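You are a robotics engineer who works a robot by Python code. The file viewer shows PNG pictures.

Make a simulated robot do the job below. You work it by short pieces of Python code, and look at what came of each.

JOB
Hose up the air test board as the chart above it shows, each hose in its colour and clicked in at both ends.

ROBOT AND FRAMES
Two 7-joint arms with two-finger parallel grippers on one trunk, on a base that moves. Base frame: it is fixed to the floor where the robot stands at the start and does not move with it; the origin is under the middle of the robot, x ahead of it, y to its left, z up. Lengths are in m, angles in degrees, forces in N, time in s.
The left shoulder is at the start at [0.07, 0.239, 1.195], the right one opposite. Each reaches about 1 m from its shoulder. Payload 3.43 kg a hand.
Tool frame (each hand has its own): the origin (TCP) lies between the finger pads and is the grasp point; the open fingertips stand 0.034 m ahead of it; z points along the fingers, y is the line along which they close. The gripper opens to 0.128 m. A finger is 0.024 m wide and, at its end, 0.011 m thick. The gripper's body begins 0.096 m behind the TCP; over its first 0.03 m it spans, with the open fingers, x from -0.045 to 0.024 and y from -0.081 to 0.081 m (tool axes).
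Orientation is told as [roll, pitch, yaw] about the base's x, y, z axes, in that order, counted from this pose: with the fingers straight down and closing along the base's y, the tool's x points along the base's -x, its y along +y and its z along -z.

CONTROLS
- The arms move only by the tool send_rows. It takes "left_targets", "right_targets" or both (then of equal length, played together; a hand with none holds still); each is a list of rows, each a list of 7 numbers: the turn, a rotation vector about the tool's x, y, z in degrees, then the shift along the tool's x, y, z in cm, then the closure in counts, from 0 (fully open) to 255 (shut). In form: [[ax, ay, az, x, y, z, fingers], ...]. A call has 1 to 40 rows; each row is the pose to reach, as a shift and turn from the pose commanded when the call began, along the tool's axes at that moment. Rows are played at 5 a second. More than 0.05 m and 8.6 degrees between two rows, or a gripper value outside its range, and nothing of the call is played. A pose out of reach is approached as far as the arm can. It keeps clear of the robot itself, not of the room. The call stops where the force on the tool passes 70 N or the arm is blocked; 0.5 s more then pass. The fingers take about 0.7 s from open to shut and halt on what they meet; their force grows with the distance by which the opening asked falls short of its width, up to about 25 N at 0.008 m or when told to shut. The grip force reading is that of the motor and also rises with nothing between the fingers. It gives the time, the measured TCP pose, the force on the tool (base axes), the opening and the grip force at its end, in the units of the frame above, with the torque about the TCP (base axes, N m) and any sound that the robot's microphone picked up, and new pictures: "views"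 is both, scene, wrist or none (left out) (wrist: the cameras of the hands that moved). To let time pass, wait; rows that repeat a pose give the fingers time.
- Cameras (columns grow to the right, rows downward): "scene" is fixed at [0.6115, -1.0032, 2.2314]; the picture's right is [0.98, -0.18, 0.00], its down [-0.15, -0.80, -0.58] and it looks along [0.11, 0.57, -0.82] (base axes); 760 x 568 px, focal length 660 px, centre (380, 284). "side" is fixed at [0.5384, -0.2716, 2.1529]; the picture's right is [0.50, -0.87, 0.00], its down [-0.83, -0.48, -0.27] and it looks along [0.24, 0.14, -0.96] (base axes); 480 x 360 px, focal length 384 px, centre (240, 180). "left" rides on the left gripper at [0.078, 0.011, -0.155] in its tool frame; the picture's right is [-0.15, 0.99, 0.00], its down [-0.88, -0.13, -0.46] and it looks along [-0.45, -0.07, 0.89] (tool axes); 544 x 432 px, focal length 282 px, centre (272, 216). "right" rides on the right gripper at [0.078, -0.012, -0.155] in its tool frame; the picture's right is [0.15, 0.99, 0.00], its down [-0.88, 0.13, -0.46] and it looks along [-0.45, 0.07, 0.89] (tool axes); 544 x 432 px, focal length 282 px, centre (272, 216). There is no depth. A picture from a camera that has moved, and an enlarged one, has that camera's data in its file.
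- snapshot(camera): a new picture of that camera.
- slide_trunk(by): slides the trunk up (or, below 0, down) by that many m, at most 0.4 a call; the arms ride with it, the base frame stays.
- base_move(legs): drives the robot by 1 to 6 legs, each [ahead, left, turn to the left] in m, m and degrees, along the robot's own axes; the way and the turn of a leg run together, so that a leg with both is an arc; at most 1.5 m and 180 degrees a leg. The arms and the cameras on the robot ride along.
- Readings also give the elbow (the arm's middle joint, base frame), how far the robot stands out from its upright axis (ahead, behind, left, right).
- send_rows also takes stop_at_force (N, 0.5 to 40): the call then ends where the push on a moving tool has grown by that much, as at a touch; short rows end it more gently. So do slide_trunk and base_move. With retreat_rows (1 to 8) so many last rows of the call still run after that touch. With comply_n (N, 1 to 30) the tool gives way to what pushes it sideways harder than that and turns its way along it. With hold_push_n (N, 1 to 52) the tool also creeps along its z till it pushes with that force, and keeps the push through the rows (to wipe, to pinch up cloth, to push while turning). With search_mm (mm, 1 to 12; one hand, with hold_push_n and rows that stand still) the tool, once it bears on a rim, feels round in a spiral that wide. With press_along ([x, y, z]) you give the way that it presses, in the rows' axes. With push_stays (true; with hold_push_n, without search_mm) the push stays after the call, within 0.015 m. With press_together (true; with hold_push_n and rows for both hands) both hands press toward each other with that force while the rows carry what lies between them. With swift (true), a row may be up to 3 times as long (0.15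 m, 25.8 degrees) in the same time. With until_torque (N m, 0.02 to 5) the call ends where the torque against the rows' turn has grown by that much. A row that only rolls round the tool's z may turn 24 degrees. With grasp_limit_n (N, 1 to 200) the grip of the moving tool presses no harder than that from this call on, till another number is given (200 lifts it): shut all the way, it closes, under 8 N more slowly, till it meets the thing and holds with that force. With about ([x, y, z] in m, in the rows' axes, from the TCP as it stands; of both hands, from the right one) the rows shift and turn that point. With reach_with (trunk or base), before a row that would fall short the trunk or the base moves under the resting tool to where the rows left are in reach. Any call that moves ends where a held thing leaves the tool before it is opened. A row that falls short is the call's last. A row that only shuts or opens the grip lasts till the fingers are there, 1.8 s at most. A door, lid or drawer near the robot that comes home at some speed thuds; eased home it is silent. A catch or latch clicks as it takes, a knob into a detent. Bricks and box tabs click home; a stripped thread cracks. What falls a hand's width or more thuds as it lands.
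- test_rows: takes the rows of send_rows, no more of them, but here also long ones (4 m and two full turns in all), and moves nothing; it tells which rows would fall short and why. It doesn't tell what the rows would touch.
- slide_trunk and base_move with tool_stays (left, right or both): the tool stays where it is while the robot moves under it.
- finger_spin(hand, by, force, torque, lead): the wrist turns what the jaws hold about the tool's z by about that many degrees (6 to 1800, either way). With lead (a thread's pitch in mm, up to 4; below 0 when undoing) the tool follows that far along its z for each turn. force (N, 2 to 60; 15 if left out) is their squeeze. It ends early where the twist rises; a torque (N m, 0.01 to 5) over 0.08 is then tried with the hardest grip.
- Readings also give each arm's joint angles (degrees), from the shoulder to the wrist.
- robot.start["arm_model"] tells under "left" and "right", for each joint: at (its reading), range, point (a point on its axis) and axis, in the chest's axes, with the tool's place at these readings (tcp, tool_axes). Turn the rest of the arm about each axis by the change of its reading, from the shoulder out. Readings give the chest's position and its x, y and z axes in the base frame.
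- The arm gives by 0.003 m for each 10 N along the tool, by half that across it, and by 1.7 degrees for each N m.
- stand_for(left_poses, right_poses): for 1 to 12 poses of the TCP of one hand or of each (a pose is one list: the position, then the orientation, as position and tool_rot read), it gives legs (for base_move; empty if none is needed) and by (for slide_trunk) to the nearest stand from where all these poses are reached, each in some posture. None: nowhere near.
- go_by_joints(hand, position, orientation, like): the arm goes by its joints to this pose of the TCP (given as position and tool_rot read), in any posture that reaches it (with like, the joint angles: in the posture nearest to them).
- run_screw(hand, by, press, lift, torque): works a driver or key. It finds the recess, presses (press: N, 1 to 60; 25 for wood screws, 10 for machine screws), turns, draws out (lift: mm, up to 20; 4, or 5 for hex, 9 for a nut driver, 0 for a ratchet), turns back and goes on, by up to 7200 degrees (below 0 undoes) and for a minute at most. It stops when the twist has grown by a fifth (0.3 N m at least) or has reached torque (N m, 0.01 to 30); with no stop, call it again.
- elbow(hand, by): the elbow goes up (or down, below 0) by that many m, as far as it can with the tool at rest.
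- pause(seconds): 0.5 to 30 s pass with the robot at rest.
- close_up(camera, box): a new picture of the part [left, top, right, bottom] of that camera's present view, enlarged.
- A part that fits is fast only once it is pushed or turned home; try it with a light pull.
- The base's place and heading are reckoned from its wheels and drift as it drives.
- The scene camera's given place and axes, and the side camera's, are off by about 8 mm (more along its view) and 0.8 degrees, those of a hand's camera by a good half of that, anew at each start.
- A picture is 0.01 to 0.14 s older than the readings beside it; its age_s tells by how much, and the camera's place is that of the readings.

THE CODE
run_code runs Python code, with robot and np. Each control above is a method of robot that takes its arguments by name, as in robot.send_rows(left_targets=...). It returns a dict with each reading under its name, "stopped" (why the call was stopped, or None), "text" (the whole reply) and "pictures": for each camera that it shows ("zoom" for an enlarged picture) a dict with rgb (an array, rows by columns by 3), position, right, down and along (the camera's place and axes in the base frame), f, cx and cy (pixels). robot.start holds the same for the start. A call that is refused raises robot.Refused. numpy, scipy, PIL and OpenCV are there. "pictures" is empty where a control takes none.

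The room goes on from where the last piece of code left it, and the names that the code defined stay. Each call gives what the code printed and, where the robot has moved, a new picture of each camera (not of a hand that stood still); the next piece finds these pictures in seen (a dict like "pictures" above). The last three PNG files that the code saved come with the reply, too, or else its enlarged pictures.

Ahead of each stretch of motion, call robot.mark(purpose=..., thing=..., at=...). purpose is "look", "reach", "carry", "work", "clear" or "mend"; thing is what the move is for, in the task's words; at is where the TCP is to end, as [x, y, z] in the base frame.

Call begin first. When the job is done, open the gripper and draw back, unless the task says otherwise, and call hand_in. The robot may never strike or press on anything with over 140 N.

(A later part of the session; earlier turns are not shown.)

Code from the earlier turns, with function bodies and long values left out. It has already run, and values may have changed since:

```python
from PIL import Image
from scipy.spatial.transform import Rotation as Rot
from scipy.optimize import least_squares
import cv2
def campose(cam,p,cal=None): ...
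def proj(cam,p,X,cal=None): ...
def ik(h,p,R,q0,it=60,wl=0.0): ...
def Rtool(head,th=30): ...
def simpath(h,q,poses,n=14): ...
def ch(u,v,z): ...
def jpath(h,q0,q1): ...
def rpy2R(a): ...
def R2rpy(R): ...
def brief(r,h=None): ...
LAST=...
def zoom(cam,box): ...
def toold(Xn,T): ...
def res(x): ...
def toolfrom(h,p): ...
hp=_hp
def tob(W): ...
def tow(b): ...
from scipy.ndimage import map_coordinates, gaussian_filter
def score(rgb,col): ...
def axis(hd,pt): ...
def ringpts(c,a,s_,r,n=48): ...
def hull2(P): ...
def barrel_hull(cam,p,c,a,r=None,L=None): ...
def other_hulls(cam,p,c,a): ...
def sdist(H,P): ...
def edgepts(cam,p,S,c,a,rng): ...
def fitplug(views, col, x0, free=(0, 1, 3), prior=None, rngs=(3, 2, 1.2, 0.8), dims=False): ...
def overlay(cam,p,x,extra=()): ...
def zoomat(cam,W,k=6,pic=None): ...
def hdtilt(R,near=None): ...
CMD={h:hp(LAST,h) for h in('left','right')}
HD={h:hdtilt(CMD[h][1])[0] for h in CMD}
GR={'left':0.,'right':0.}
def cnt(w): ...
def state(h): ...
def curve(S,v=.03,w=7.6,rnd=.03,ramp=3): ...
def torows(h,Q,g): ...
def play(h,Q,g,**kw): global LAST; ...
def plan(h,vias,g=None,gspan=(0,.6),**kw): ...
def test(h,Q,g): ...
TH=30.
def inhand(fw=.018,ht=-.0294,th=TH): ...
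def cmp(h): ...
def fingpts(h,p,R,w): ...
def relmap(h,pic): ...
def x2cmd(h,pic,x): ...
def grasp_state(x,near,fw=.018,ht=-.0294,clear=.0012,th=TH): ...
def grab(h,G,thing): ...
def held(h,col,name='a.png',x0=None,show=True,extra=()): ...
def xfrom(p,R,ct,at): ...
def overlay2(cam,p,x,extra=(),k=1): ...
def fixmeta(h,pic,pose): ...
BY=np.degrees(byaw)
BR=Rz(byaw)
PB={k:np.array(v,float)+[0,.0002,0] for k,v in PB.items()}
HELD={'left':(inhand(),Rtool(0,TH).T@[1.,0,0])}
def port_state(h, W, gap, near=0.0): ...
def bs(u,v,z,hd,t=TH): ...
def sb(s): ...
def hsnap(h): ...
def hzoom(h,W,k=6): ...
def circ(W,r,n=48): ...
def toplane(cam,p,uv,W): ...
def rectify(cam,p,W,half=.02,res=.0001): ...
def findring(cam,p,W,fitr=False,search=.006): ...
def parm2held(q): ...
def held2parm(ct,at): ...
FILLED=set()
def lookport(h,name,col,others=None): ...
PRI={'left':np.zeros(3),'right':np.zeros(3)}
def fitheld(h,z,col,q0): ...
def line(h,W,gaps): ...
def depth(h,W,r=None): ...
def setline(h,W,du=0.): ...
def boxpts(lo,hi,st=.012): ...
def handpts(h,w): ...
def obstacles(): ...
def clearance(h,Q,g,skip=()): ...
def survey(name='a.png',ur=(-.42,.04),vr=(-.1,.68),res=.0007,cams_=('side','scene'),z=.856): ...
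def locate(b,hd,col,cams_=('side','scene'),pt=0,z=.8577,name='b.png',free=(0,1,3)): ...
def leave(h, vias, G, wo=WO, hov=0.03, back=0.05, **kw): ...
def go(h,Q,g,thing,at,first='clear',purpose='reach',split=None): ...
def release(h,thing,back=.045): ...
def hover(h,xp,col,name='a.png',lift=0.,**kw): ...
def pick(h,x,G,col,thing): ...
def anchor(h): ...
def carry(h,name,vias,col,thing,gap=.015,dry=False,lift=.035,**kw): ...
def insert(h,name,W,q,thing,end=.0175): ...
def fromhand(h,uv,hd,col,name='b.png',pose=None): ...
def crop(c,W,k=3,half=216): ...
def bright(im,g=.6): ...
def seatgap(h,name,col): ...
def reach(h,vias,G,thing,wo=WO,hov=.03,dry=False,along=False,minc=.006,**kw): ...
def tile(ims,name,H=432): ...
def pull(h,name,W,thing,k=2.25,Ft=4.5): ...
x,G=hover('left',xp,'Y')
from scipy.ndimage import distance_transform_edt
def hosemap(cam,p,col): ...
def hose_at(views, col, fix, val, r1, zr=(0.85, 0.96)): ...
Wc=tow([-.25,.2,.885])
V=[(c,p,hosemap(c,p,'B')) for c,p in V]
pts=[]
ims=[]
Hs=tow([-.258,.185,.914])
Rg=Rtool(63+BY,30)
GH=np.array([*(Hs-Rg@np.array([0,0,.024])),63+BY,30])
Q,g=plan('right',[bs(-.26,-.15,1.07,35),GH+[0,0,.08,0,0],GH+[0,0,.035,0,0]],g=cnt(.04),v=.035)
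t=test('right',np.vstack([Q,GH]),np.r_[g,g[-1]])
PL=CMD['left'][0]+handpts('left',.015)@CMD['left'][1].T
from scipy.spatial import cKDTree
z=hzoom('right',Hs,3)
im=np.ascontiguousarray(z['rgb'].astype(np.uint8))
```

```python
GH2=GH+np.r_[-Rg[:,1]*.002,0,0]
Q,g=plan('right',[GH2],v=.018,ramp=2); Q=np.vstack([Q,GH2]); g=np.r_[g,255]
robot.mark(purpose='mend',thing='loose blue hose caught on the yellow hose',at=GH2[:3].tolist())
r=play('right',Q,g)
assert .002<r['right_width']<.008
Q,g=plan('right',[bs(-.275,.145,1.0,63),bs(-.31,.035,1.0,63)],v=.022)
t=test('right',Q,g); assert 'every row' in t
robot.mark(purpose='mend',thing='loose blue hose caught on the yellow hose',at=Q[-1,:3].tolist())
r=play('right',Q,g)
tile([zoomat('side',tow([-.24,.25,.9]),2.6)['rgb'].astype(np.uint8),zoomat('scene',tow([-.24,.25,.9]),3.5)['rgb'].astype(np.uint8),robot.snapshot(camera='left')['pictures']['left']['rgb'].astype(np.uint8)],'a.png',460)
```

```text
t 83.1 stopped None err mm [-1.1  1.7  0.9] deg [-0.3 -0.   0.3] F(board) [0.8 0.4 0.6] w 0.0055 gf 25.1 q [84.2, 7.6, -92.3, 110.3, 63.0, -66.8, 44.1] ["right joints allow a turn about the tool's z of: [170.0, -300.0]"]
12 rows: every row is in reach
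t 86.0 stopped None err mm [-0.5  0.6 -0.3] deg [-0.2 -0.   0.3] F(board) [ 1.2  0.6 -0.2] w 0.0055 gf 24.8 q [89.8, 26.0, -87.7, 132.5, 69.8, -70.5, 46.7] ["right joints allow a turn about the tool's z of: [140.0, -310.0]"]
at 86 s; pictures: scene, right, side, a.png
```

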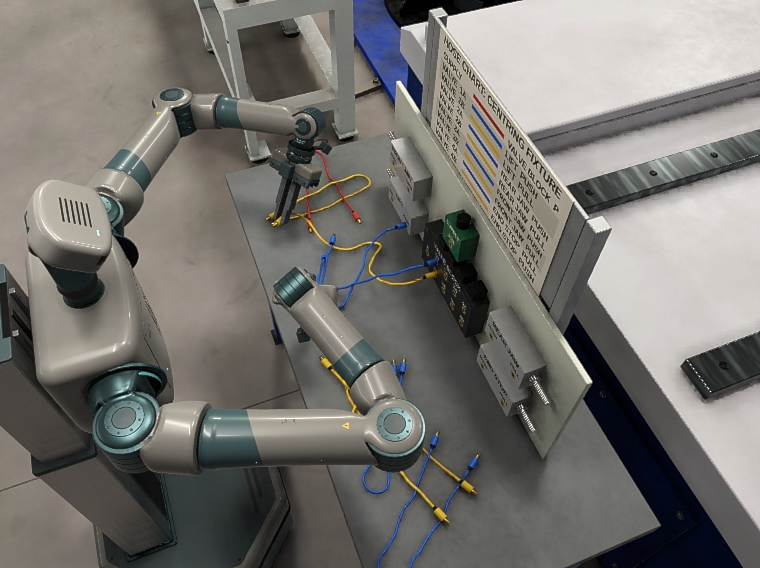

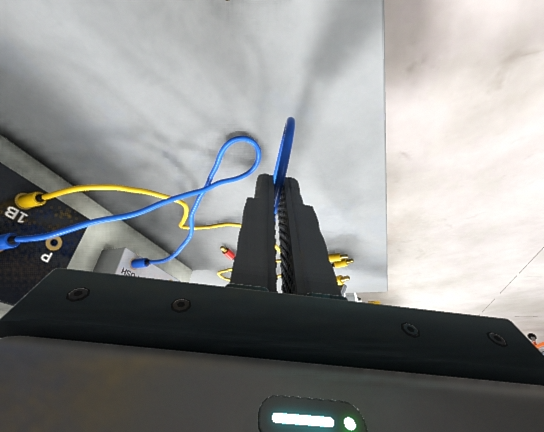

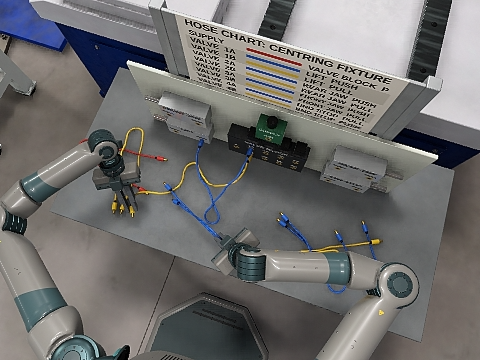

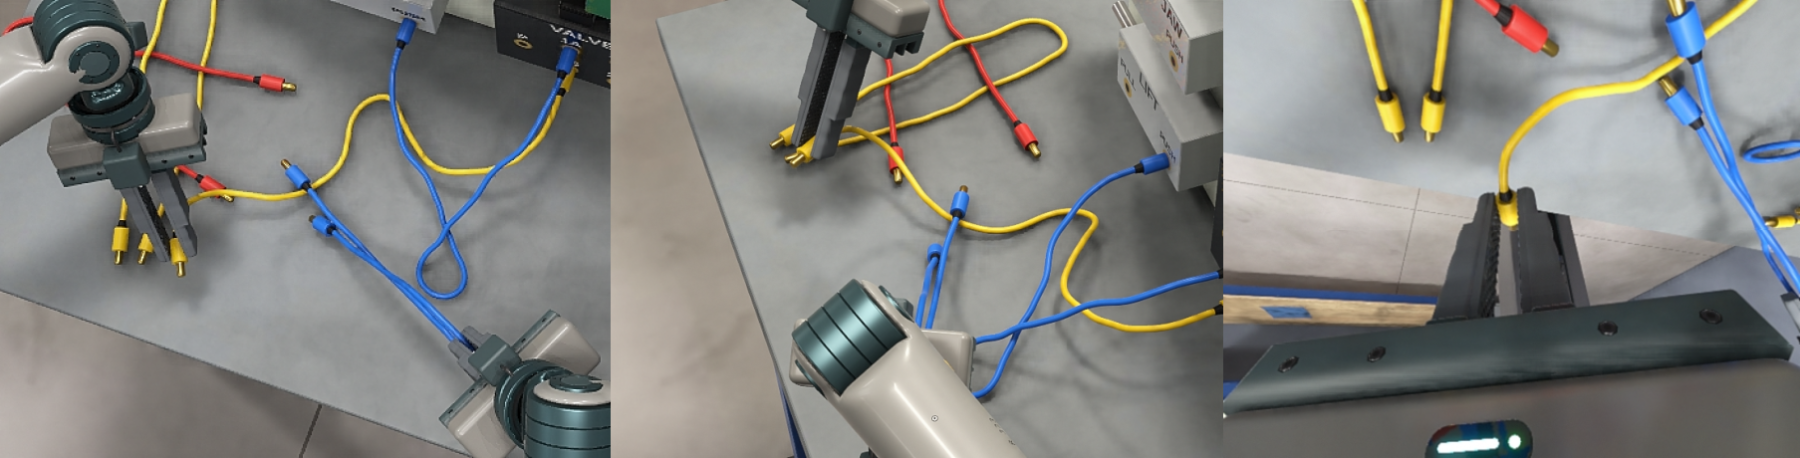

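```python
Wc=tow([-.19,.26,.88])
tile([zoomat('side',Wc,6)['rgb'].astype(np.uint8),zoomat('scene',Wc,6)['rgb'].astype(np.uint8),zoom('left',[330,0,544,170])['rgb'].astype(np.uint8)],'a.png',460)
zs=zoomat('side',Wc,6); zc=zoomat('scene',Wc,6)
```

```text
at 86 s; pictures: a.png
```

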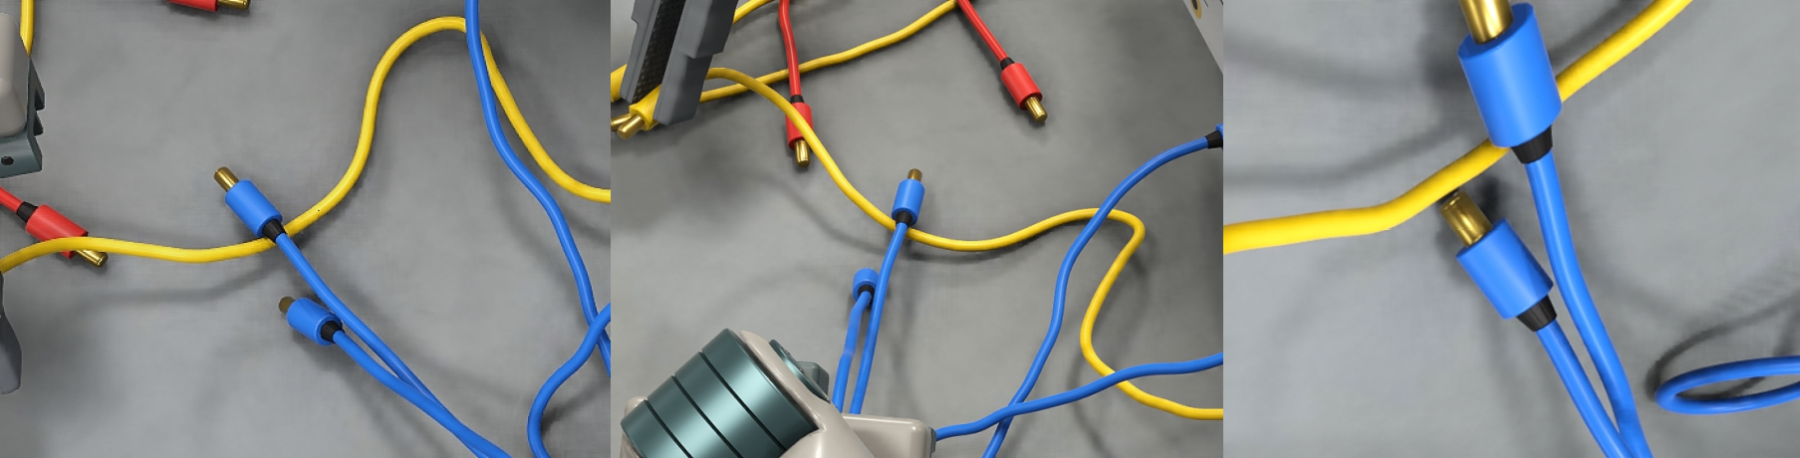

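```python
Q,g=plan('right',[bs(-.305,.04,1.09,63,36),bs(-.315,-.04,1.12,70,36)],v=.022)
t=test('right',Q,g); assert 'every row' in t
robot.mark(purpose='mend',thing='loose blue hose caught on the yellow hose',at=Q[-1,:3].tolist())
r=play('right',Q,g)
def views(Wc,name='a.png',k=2.6,hand=None):
    ims=[zoomat('side',Wc,k)['rgb'].astype(np.uint8),zoomat('scene',Wc,k*1.35)['rgb'].astype(np.uint8)]
    tile(ims,name,640)
views(tow([-.22,.22,.9]))
```

```text
11 rows: every row is in reach
t 88.7 stopped None err mm [ 0.3 -1.7 -0.9] deg [-0.  -0.2  0.1] F(board) [-0.3 -0.1 -1.1] w 0.0055 gf 24.9 q [98.2, 41.5, -75.6, 135.0, 92.1, -67.1, 27.8] ["right joints allow a turn about the tool's z of: [140.0, -200.0]"]
at 89 s; pictures: scene, right, side, a.png
```

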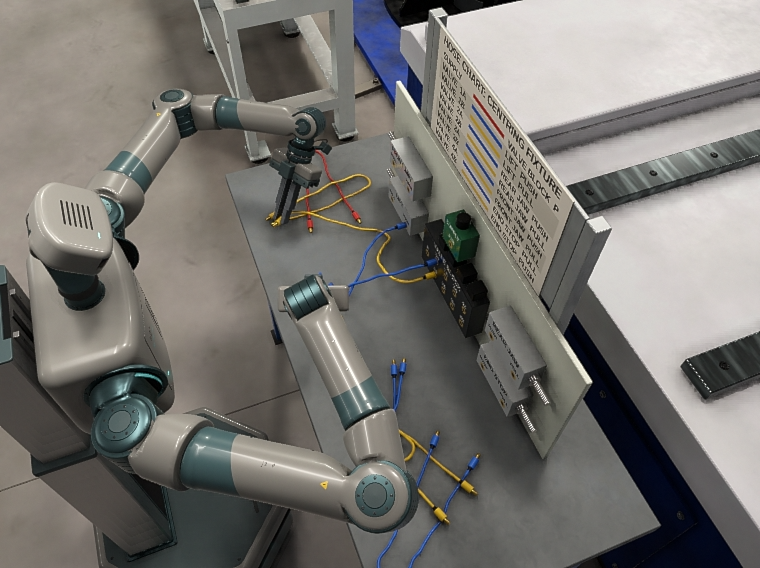

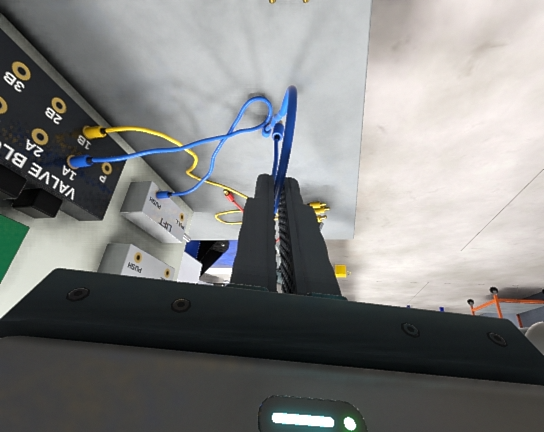

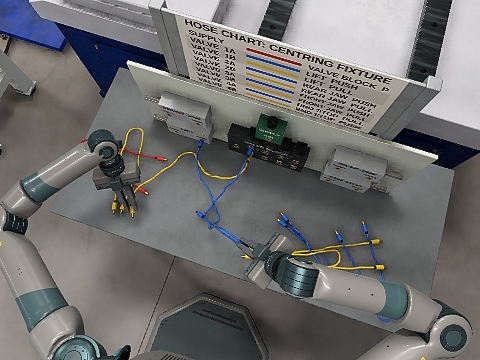

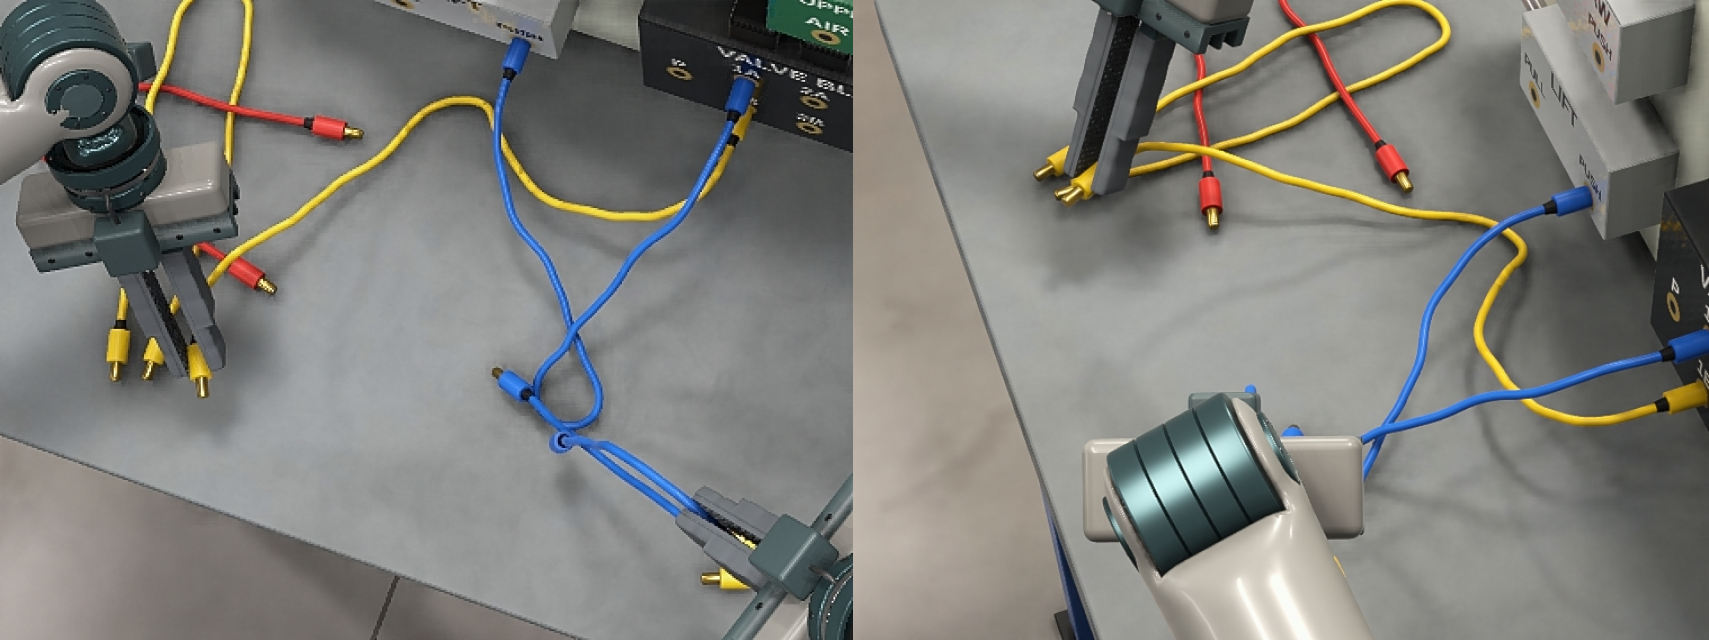

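```python
LAST_=LAST
W,q,z=carry('left','LPULL',[bs(-.27,.33,1.02,-115),bs(-.21,.29,1.03,-60),bs(-.13,.31,.985,-5)],'Y','yellow hose to LIFT PULL',lift=0)
views(tow([-.2,.3,.9]),'b.png')
```

```text
near: {'cyl10.9': (0.0294, 24)}
25 rows: every row is in reach
t 94.8 stopped None err mm [-2.1  0.7 -1.2] deg [-0.1  0.3 -0.2] F(board) [ 0.  -0.3 -0.3] w 0.0132 gf 24.9 q [78.9, 52.4, -77.6, 103.7, 61.6, -76.4, 51.9] ["left joints allow a turn about the tool's z of: [230.0, -160.0]"]
held [ 17.98  -0.24 -29.4 ] [-0.8  0.6] {'n': 49, 'med': 0.34}
ports [('LPULL', 71, [-1.3, 3.0])]
board offset mm [ 3.74 -1.62  0.75] rot deg [0. 0. 0.] res 0.0
at 95 s; pictures: scene, left, side, a.png, b.png
```

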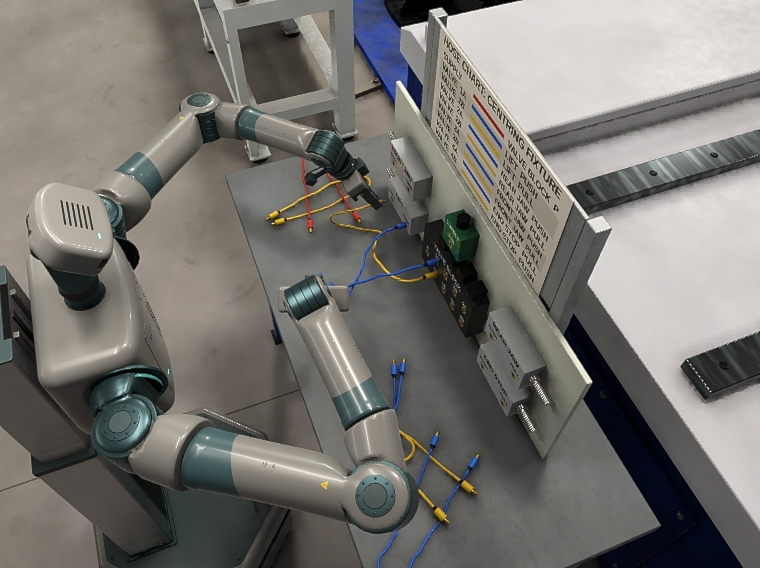

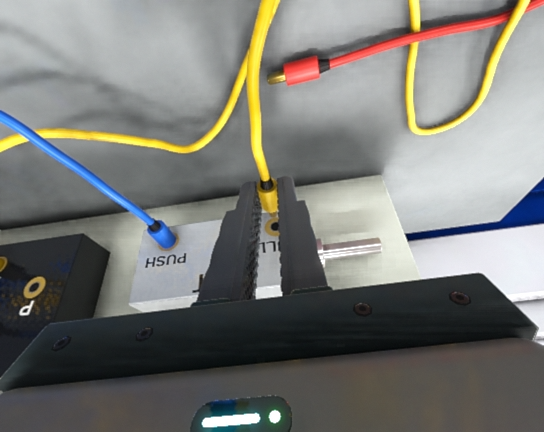

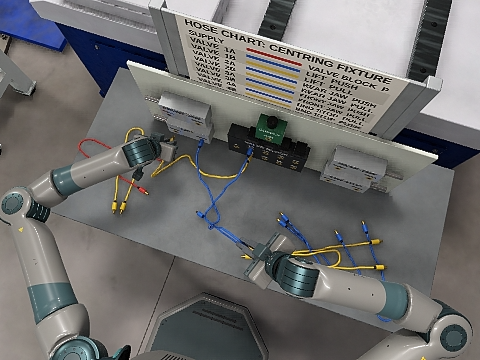

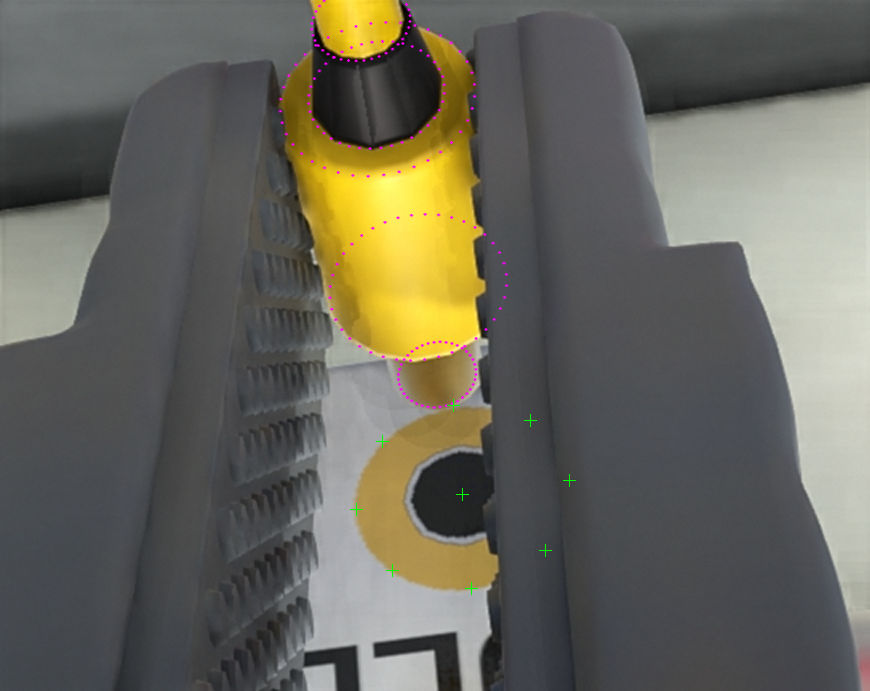

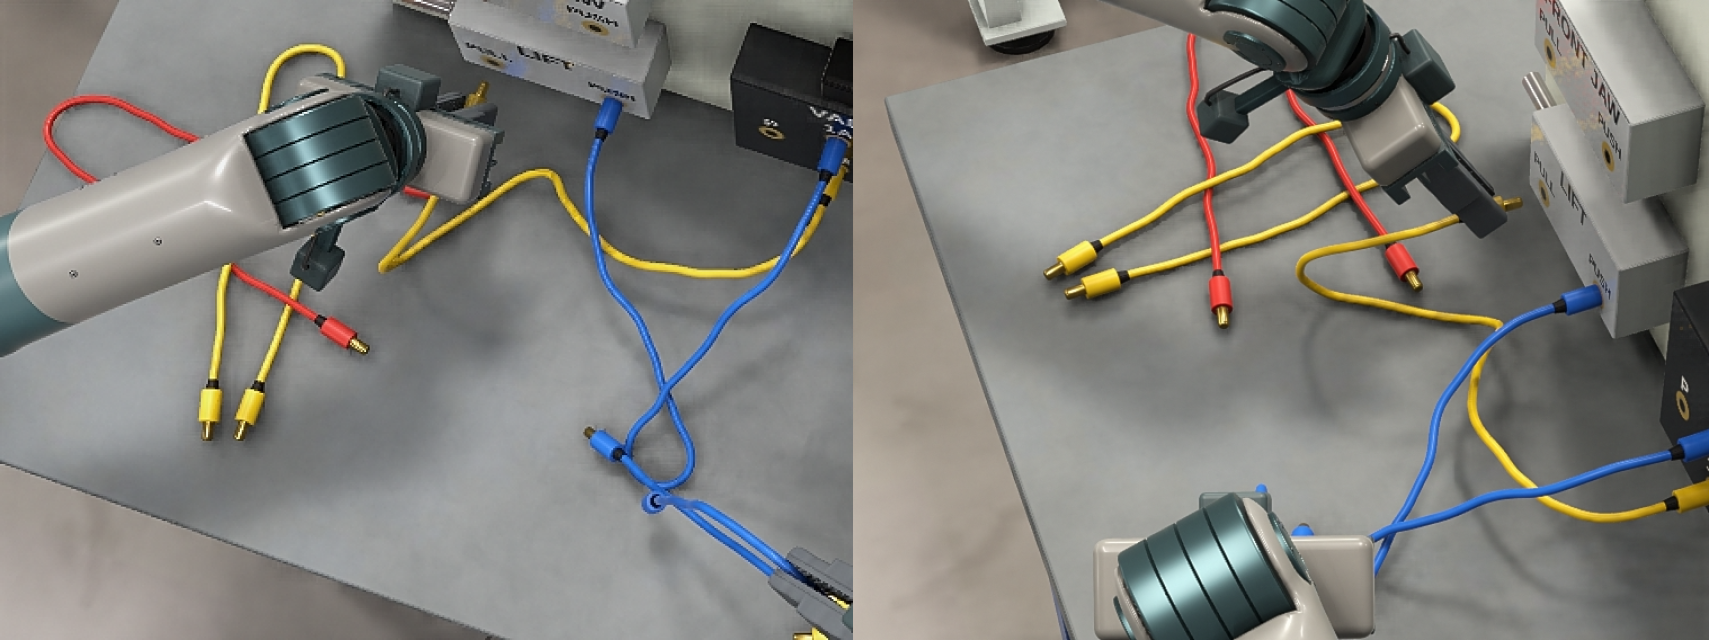

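```python
def lookport(h,name,col):
    p,R=CMD[h]; q0=held2parm(*HELD[h]); z=hzoom(h,p+R@HELD[h][0]+BR[:,0]*.02)
    q,i=fitheld(h,z,col,q0); print('held',(q[:3]*1000).round(2),q[3:].round(1),i)
    full=hsnap(h); obs=[]
    for n in PB:
        W=tow(PB[n]); u=proj(h,full,W)
        if n in FILLED or not(10<u[0]<534 and 10<u[1]<310) or abs(PB[n][1]-PB[name][1])>.26: continue
        zz=z if n==name else hzoom(h,W); d,im=findring(h,zz,W)
        if d and (d['inl']>=(45 if n==name else 70)) : obs.append((n,d))
    o,Rc=campose(h,full)
    def f(d):
        dR=Rot.from_rotvec(d[3:]*1e-3).as_matrix(); r=[]
        for n,m in obs:
            Wn=tow(PB[name])+BR@d[:3]*1e-3+dR@(tow(PB[n])-tow(PB[name])); v=Wn-o; Wp=o+v*((m['W']-o)@BR[:,0])/(v@BR[:,0])
            r+=list(((Wp-m['W'])@BR)[1:]*1000/(.08 if n==name else .2))
        return np.r_[r,(d[:3]-PRI[h])/[1.2,3,3],d[3:]/4]
    o_=least_squares(f,np.zeros(6),loss='soft_l1'); d=o_.x
    print('ports',[(n,m['inl']) for n,m in obs]); print('board offset mm',d[:3].round(2),'prior',PRI[h].round(1),'rot deg',np.degrees(d[3:]*1e-3).round(2),'res',np.abs(o_.fun[:-6]).max().round(1) if obs else None)
    W=tow(PB[name])+BR@d[:3]*1e-3
    Image.fromarray(overlay2(h,z,xfrom(p,R,*parm2held(q)),[W,*circ(W,.00963,8)],k=1.3)).save('a.png')
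    assert name in [n for n,m in obs]
    return W,q,z
W,q,z=lookport('left','LPULL','Y')
ok=insert('left','LPULL',W,q,'yellow hose into LIFT PULL',end=.017)
survey(ur=(-.42,.04),vr=(-.1,.68))
```

```text
held [ 17.98  -0.24 -29.4 ] [-0.8  0.6] {'n': 49, 'med': 0.35}
ports [('P', 104), ('LPULL', 71)]
board offset mm [ 3.82 -1.62  0.7 ] prior [ 3.8 -1.7  0.9] rot deg [-0.05 -0.01  0.04] res 0.0
t 97.6 stopped None err mm [-4.8 -0.5  0.3] deg [0.1 0.7 0.3] F(board) [-13.4   1.8   1.5] w 0.0132 gf 24.9 q [79.4, 48.9, -77.3, 96.8, 61.9, -76.0, 48.7] ["left joints allow a turn about the tool's z of: [230.0, -210.0]", 'heard: snap']
tip rel. port [11.88 -0.14 -0.16]
t 98.5 stopped None err mm [ 2.4 -1.   0. ] deg [ 0.2 -0.3  0.3] F(board) [ 5.7  3.6 -0.3] w 0.0132 gf 24.5 q [79.1, 49.5, -77.1, 98.4, 60.8, -75.7, 49.8] ["left joints allow a turn about the tool's z of: [230.0, -130.0]"]
pull 5.7 N (mean [3.24, 3.59, 0.95]), moved 0.28 mm -> HOLDS
at 99 s; pictures: scene, left, side, b.png, a.png
```

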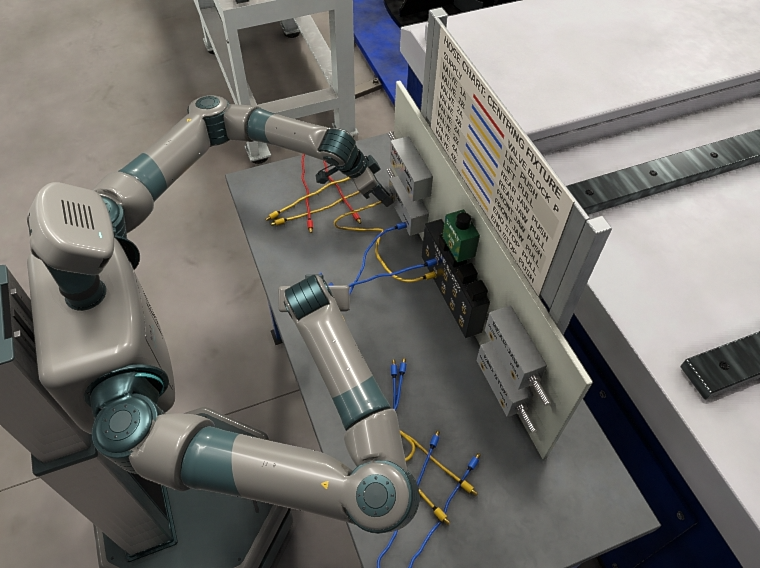

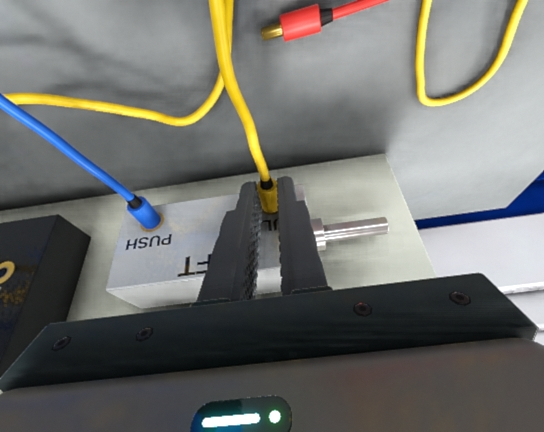

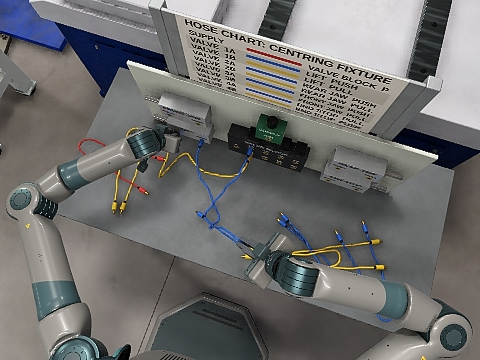

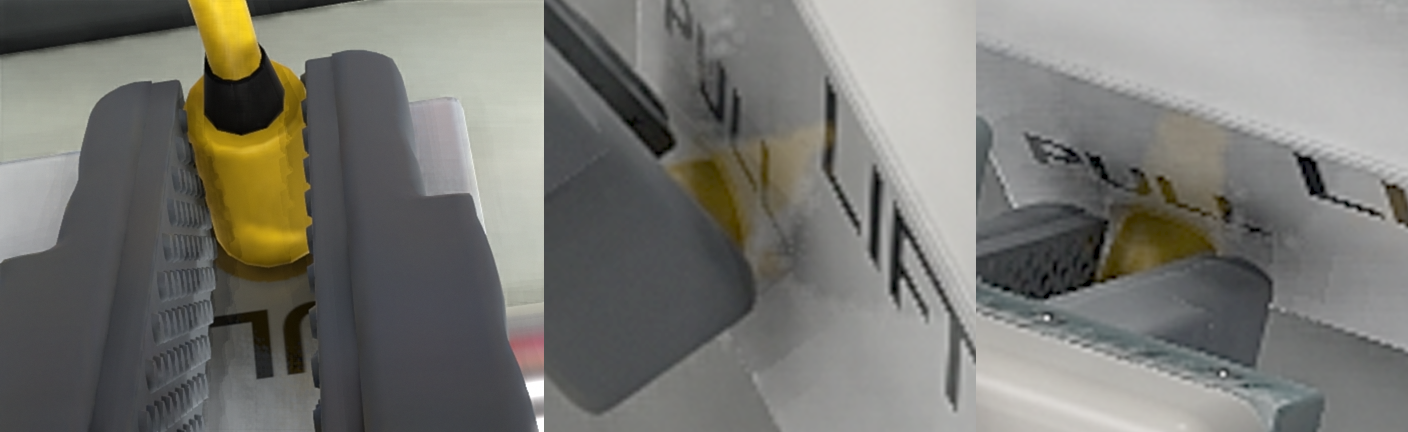

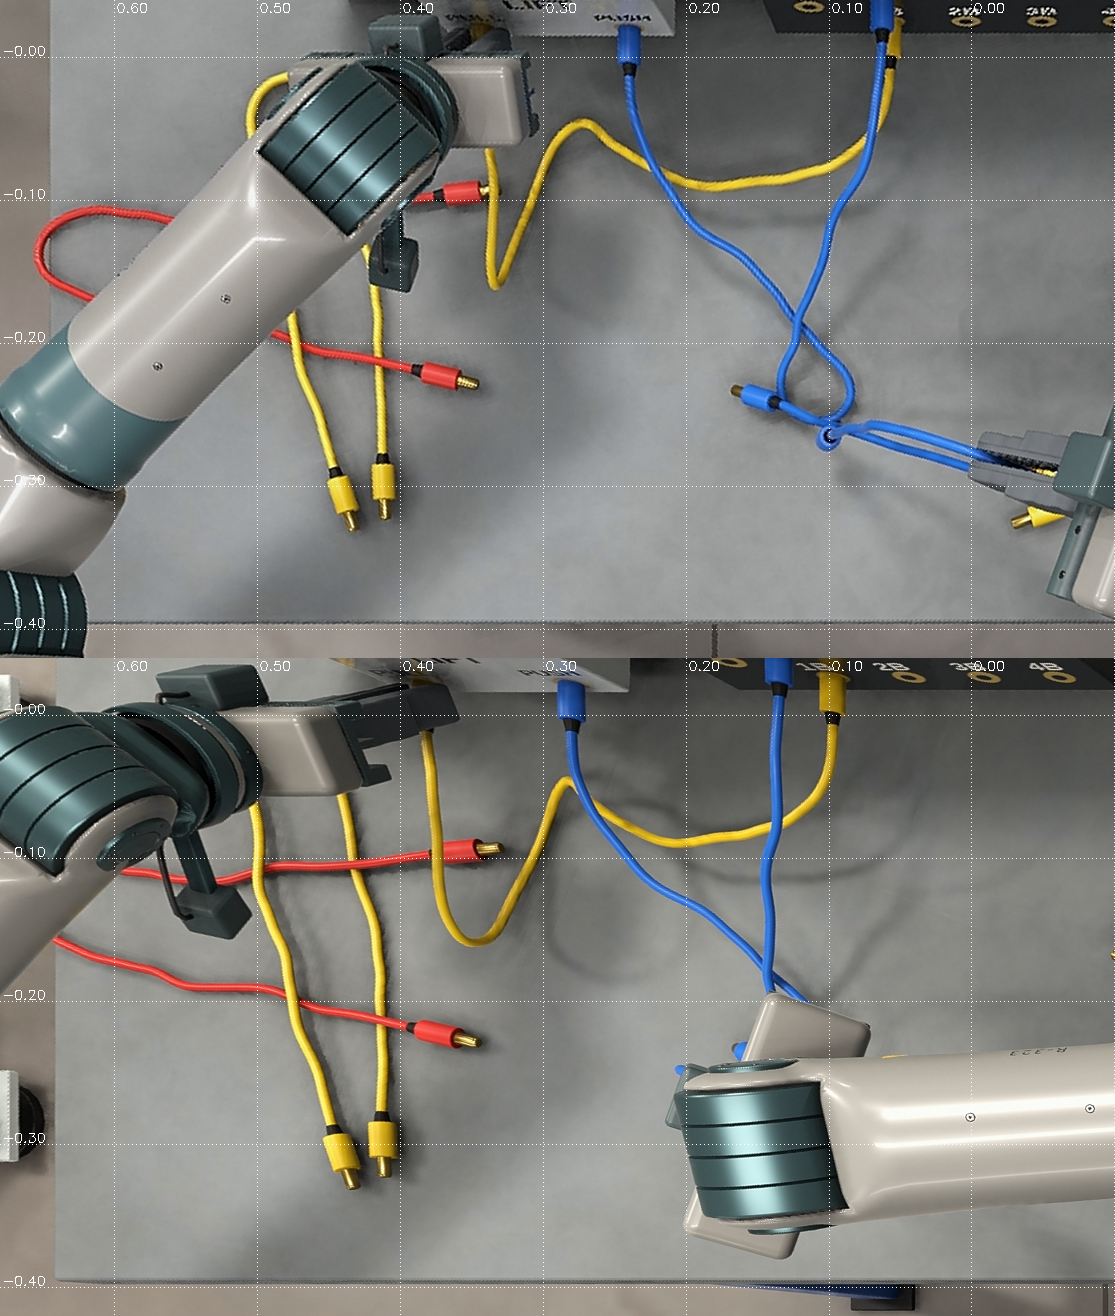

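```python
import time
xp=fromhand('left',(300,22),-90,'R'); xp[4]=0
G=grasp_state(xp,BY-90); print(sb(G))
release('left','yellow hose at LIFT PULL')
reach('left',[bs(-.085,.36,1.015,-35)],G,'red hose plug',hov=.035)
x,G=hover('left',xp,'R')
```

```text
plug [-0.0927  0.3528  0.858 ] -84.5 -0.7 r 7.46 {'n': [67], 'med': 0.02435313541880852}
[ -0.0945   0.3707   0.8874 -84.5372  30.    ]
t 100.9 stopped None err mm [-0.9 -3.5 -2. ] deg [ 0.1 -0.1 -0.2] F(board) [-0.2 -0.3 -0.1] w 0.0265 gf 0.1 q [81.5, 51.5, -75.3, 103.4, 63.4, -80.1, 51.0] ["left joints allow a turn about the tool's z of: [230.0, -150.0]"]
near: {'cyl10.9': (0.0266, 0), 'plugLPULL': (0.023, 12)}
17 rows: every row is in reach
t 104.7 stopped None err mm [2.3 3.3 0.9] deg [ 0.   0.3 -0.1] F(board) [-0.5 -0.2  0.4] w 0.0265 gf 0.1 q [72.5, 54.2, -69.6, 74.5, 106.1, -81.2, -67.8] ["left joints allow a turn about the tool's z of: [100.0, -240.0]"]
plug [-0.095   0.3521  0.8581] -82.8 -5.9 r 7.32 {'n': [66], 'med': 0.013451730189501049} move [ -2.4  -3.8 -33.2] [ 1.7 -5.9]
at 105 s; pictures: scene, left, side, b.png, a.png
```

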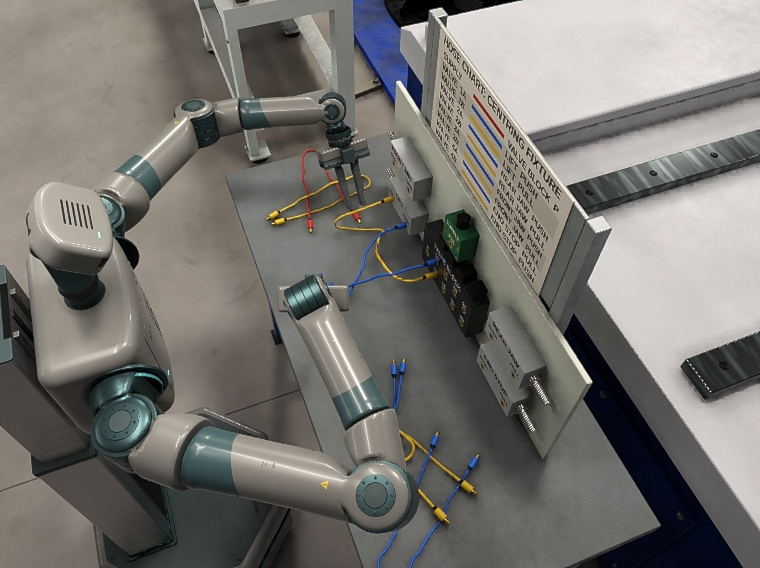

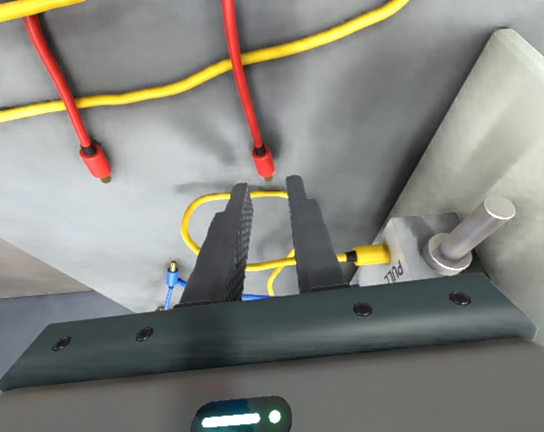

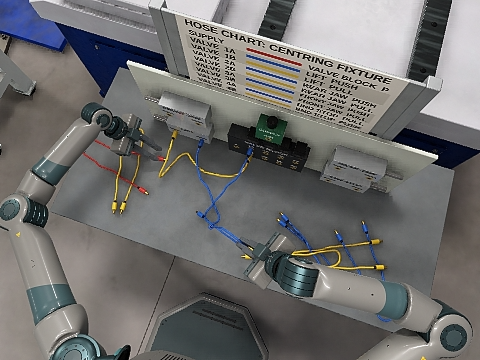

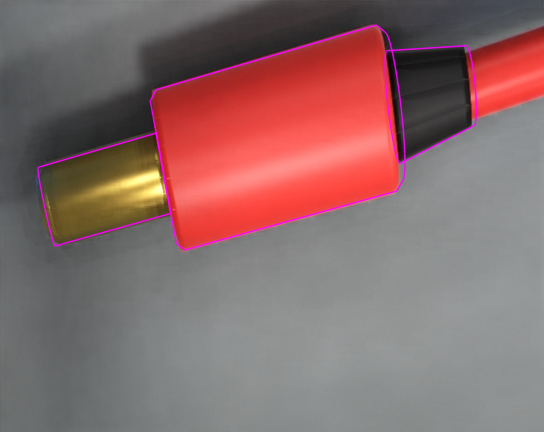

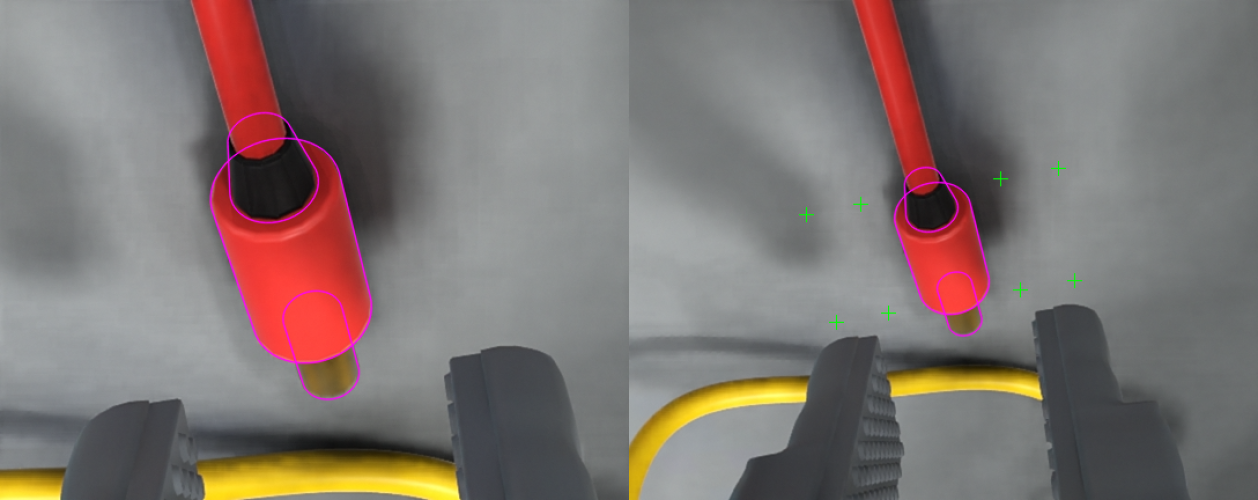

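```python
def play2(QL,gL,QR,gR,**kw):
    global LAST
    n=max(len(QL),len(QR)); pad=lambda A:np.concatenate([A,np.repeat(A[-1:],n-len(A),0)])
    QL,gL,QR,gR=map(pad,(QL,gL,QR,gR)); rl,rr=torows('left',QL,gL),torows('right',QR,gR)
    t=robot.test_rows(left_targets=rl,right_targets=rr)['text']; print(n,t); assert 'every row' in t and 'short' not in t
    r=robot.send_rows(left_targets=rl,right_targets=rr,**kw); LAST=r
    for h,Q,g in(('left',QL,gL),('right',QR,gR)):
        CMD[h]=hp(r,h) if r['stopped'] else (Q[-1][:3].copy(),Rtool(*Q[-1][3:])); HD[h]=Q[-1][3]; GR[h]=float(g[-1])
        print(h,'err',((hp(r,h)[0]-Q[-1][:3])@BR*1000).round(1),'F',r[h+'_contact_force'],'w',r[h+'_width'],'q',r[h+'_joint angles'])
    print('stopped',r['stopped'],r['time_s'],[l for l in r['text'].split('\n') if l.startswith('heard')]); return r
def handgap(QL,QR):
    n=max(len(QL),len(QR)); f=lambda Q,i:Q[min(i,len(Q)-1)]
    return min(cKDTree(f(QL,i)[:3]+handpts('left',.03)@Rtool(*f(QL,i)[3:]).T).query(f(QR,i)[:3]+handpts('right',.03)@Rtool(*f(QR,i)[3:]).T)[0].min() for i in range(n))
def ps(h,u,v,z,hd,t=TH):
    # tool state that puts the held barrel's centre at a board point
    R=Rtool(hd+BY,t); return np.array([*(tow([u,v,z])-R@HELD[h][0]),hd+BY,t])
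q=pick('left',x,G,'R','red hose plug')
assert .012<LAST['left_width']<.0148
anchor('left')
QL,gL=plan('left',[ps('left',-.115,.365,.882,-97,26),ps('left',-.205,.34,.888,-122,26),ps('left',-.25,.22,.895,-115,26),ps('left',-.265,.11,.925,-105,26)],v=.022)
QR,gR=plan('right',[bs(-.315,-.19,1.14,70,36)],v=.02)
clearance('left',QL,gL); print(handgap(QL,QR))
robot.mark(purpose='carry',thing='red hose, out from between the yellow hose',at=QL[-1,:3].tolist())
r=play2(QL,gL,QR,gR)
survey(ur=(-.42,.04),vr=(-.1,.68))
```

```text
t 106.6 stopped None err mm [0.3 3.1 0.9] deg [-0.2  0.1  0.2] F(board) [ 0.1 -0.4  0.1] w 0.0135 gf 25.0 q [71.3, 53.7, -71.8, 77.6, 100.0, -78.8, -62.7] ["left joints allow a turn about the tool's z of: [110.0, -240.0]"]
planned [ 18.    0.  -29.4] [ 0. -0.] held [ 18.21  -0.16 -29.11] [-0.6  0.9] {'n': 49, 'med': 0.35}
near: {}
0.2949662435563146
20 every row is in reach
left err [-0.2 -0.5 -1.3] F [-0.1, 0.1, -0.8] w 0.0135 q [75.2, 46.0, -73.9, 116.1, 98.7, -78.4, -37.3]
right err [-1.2  0.2 -0.4] F [0.3, -0.7, -1.2] w 0.0055 q [96.1, 64.2, -69.8, 133.7, 108.2, -70.4, 2.9]
stopped None 111.8 []
at 113 s; pictures: scene, right, left, side, b.png, a.png
```

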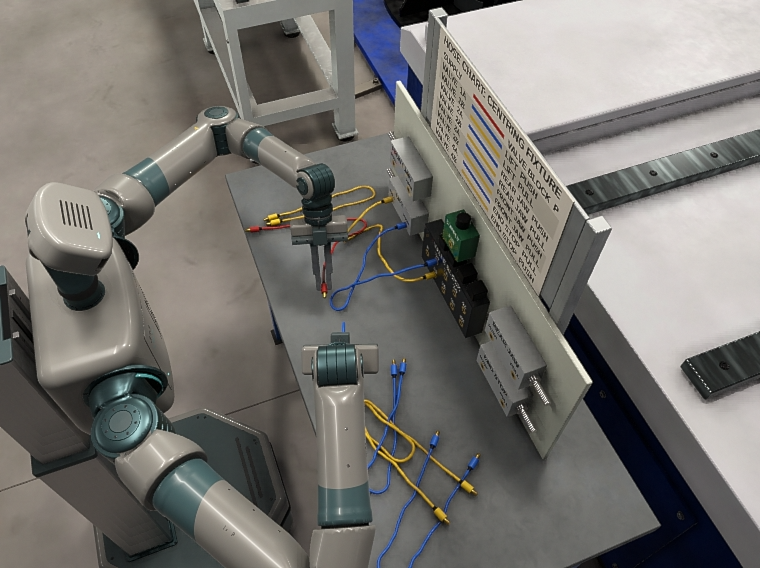

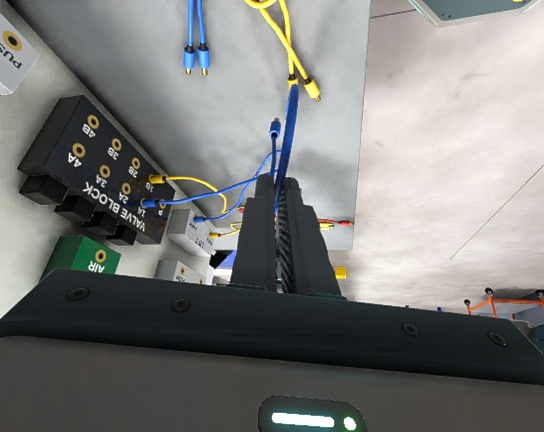

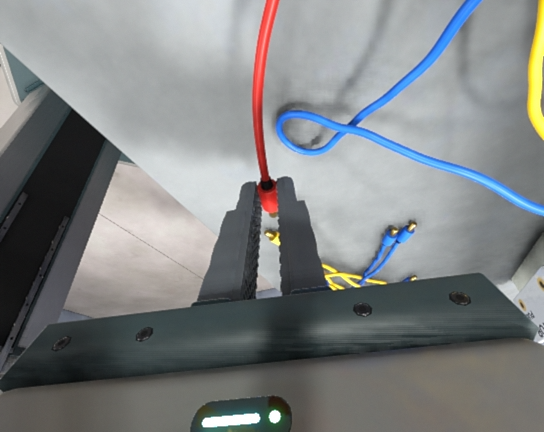

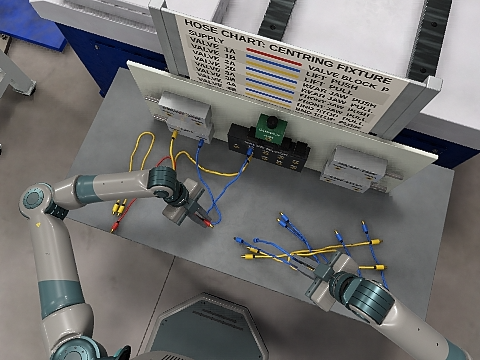

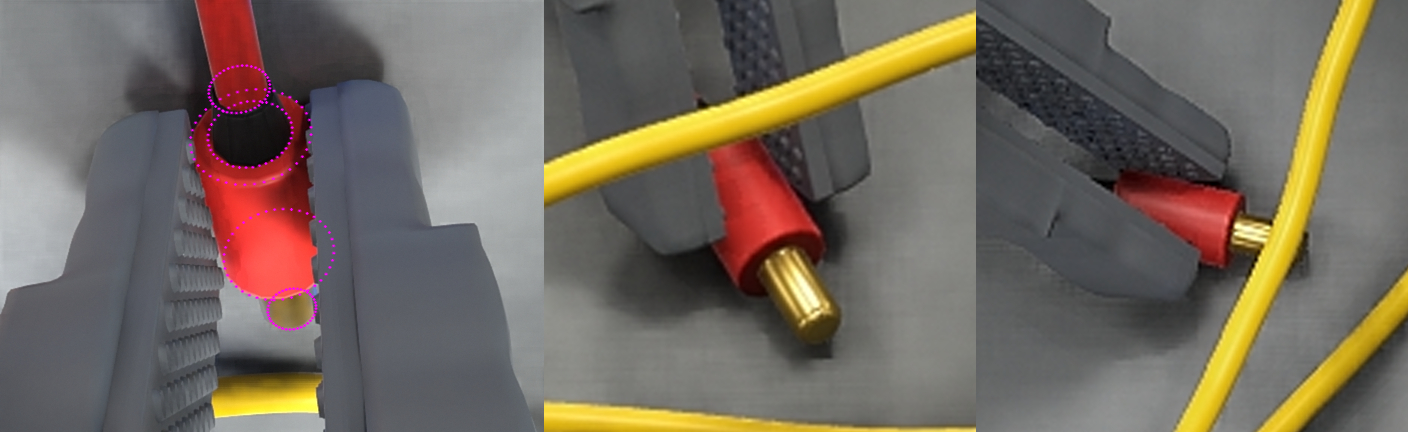

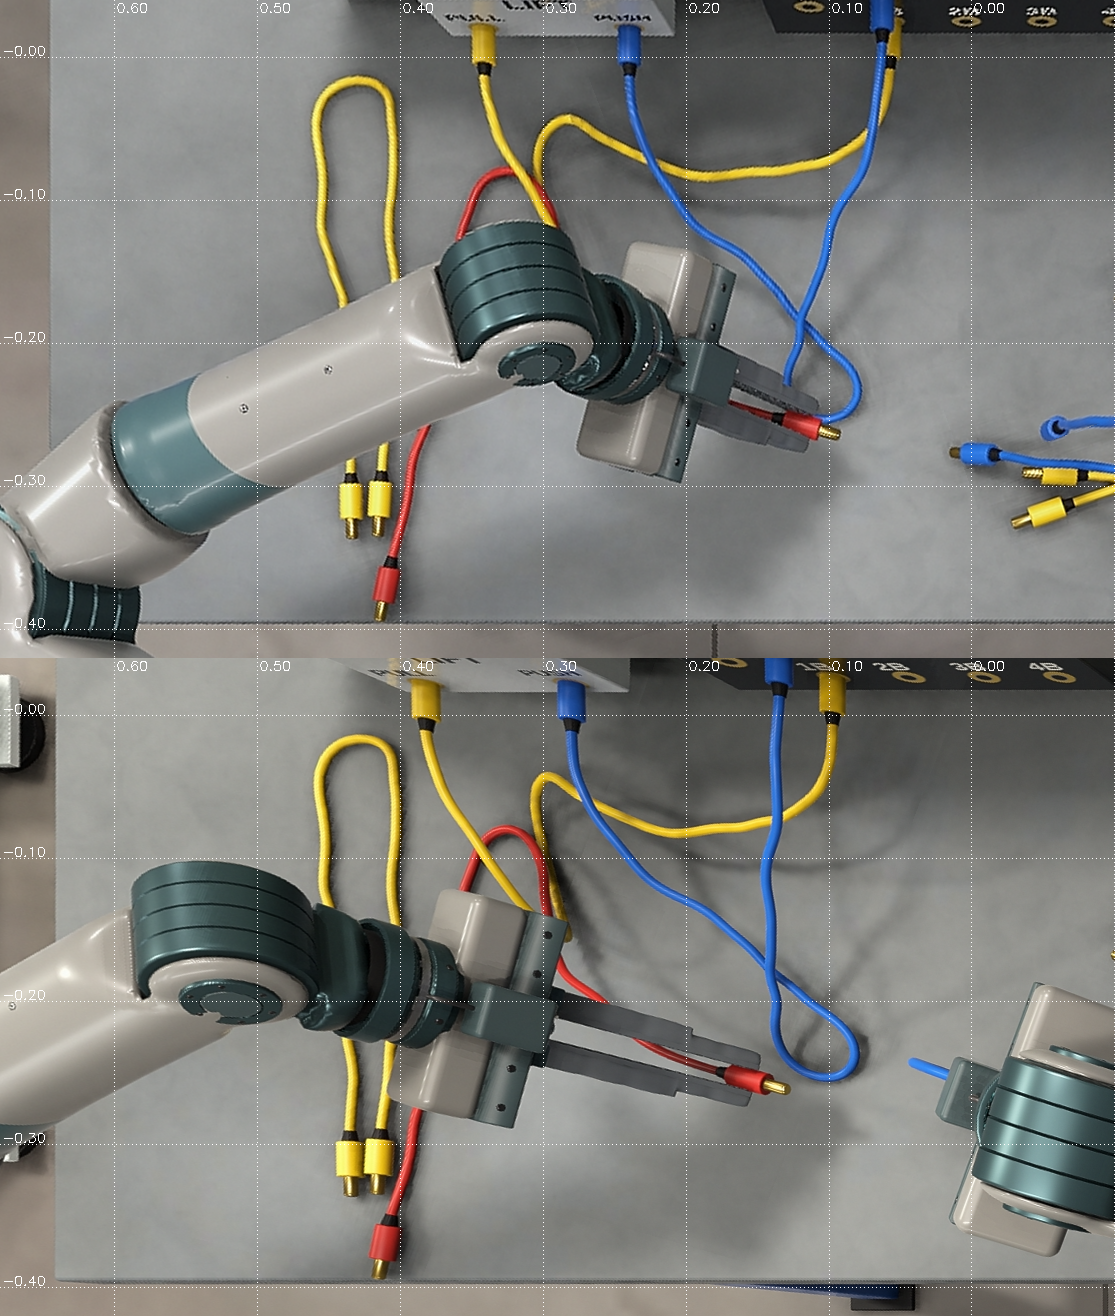

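```python
Wc=tow([-.15,.33,.87])
tile([zoomat('side',Wc,4)['rgb'].astype(np.uint8),zoomat('scene',Wc,5)['rgb'].astype(np.uint8)],'a.png',640)
tile([zoom('right',[190,140,370,283])['rgb'].astype(np.uint8),zoomat('side',tow([-.28,-.08,.95]),4)['rgb'].astype(np.uint8)],'b.png',640)
```

```text
at 113 s; pictures: a.png, b.png
```

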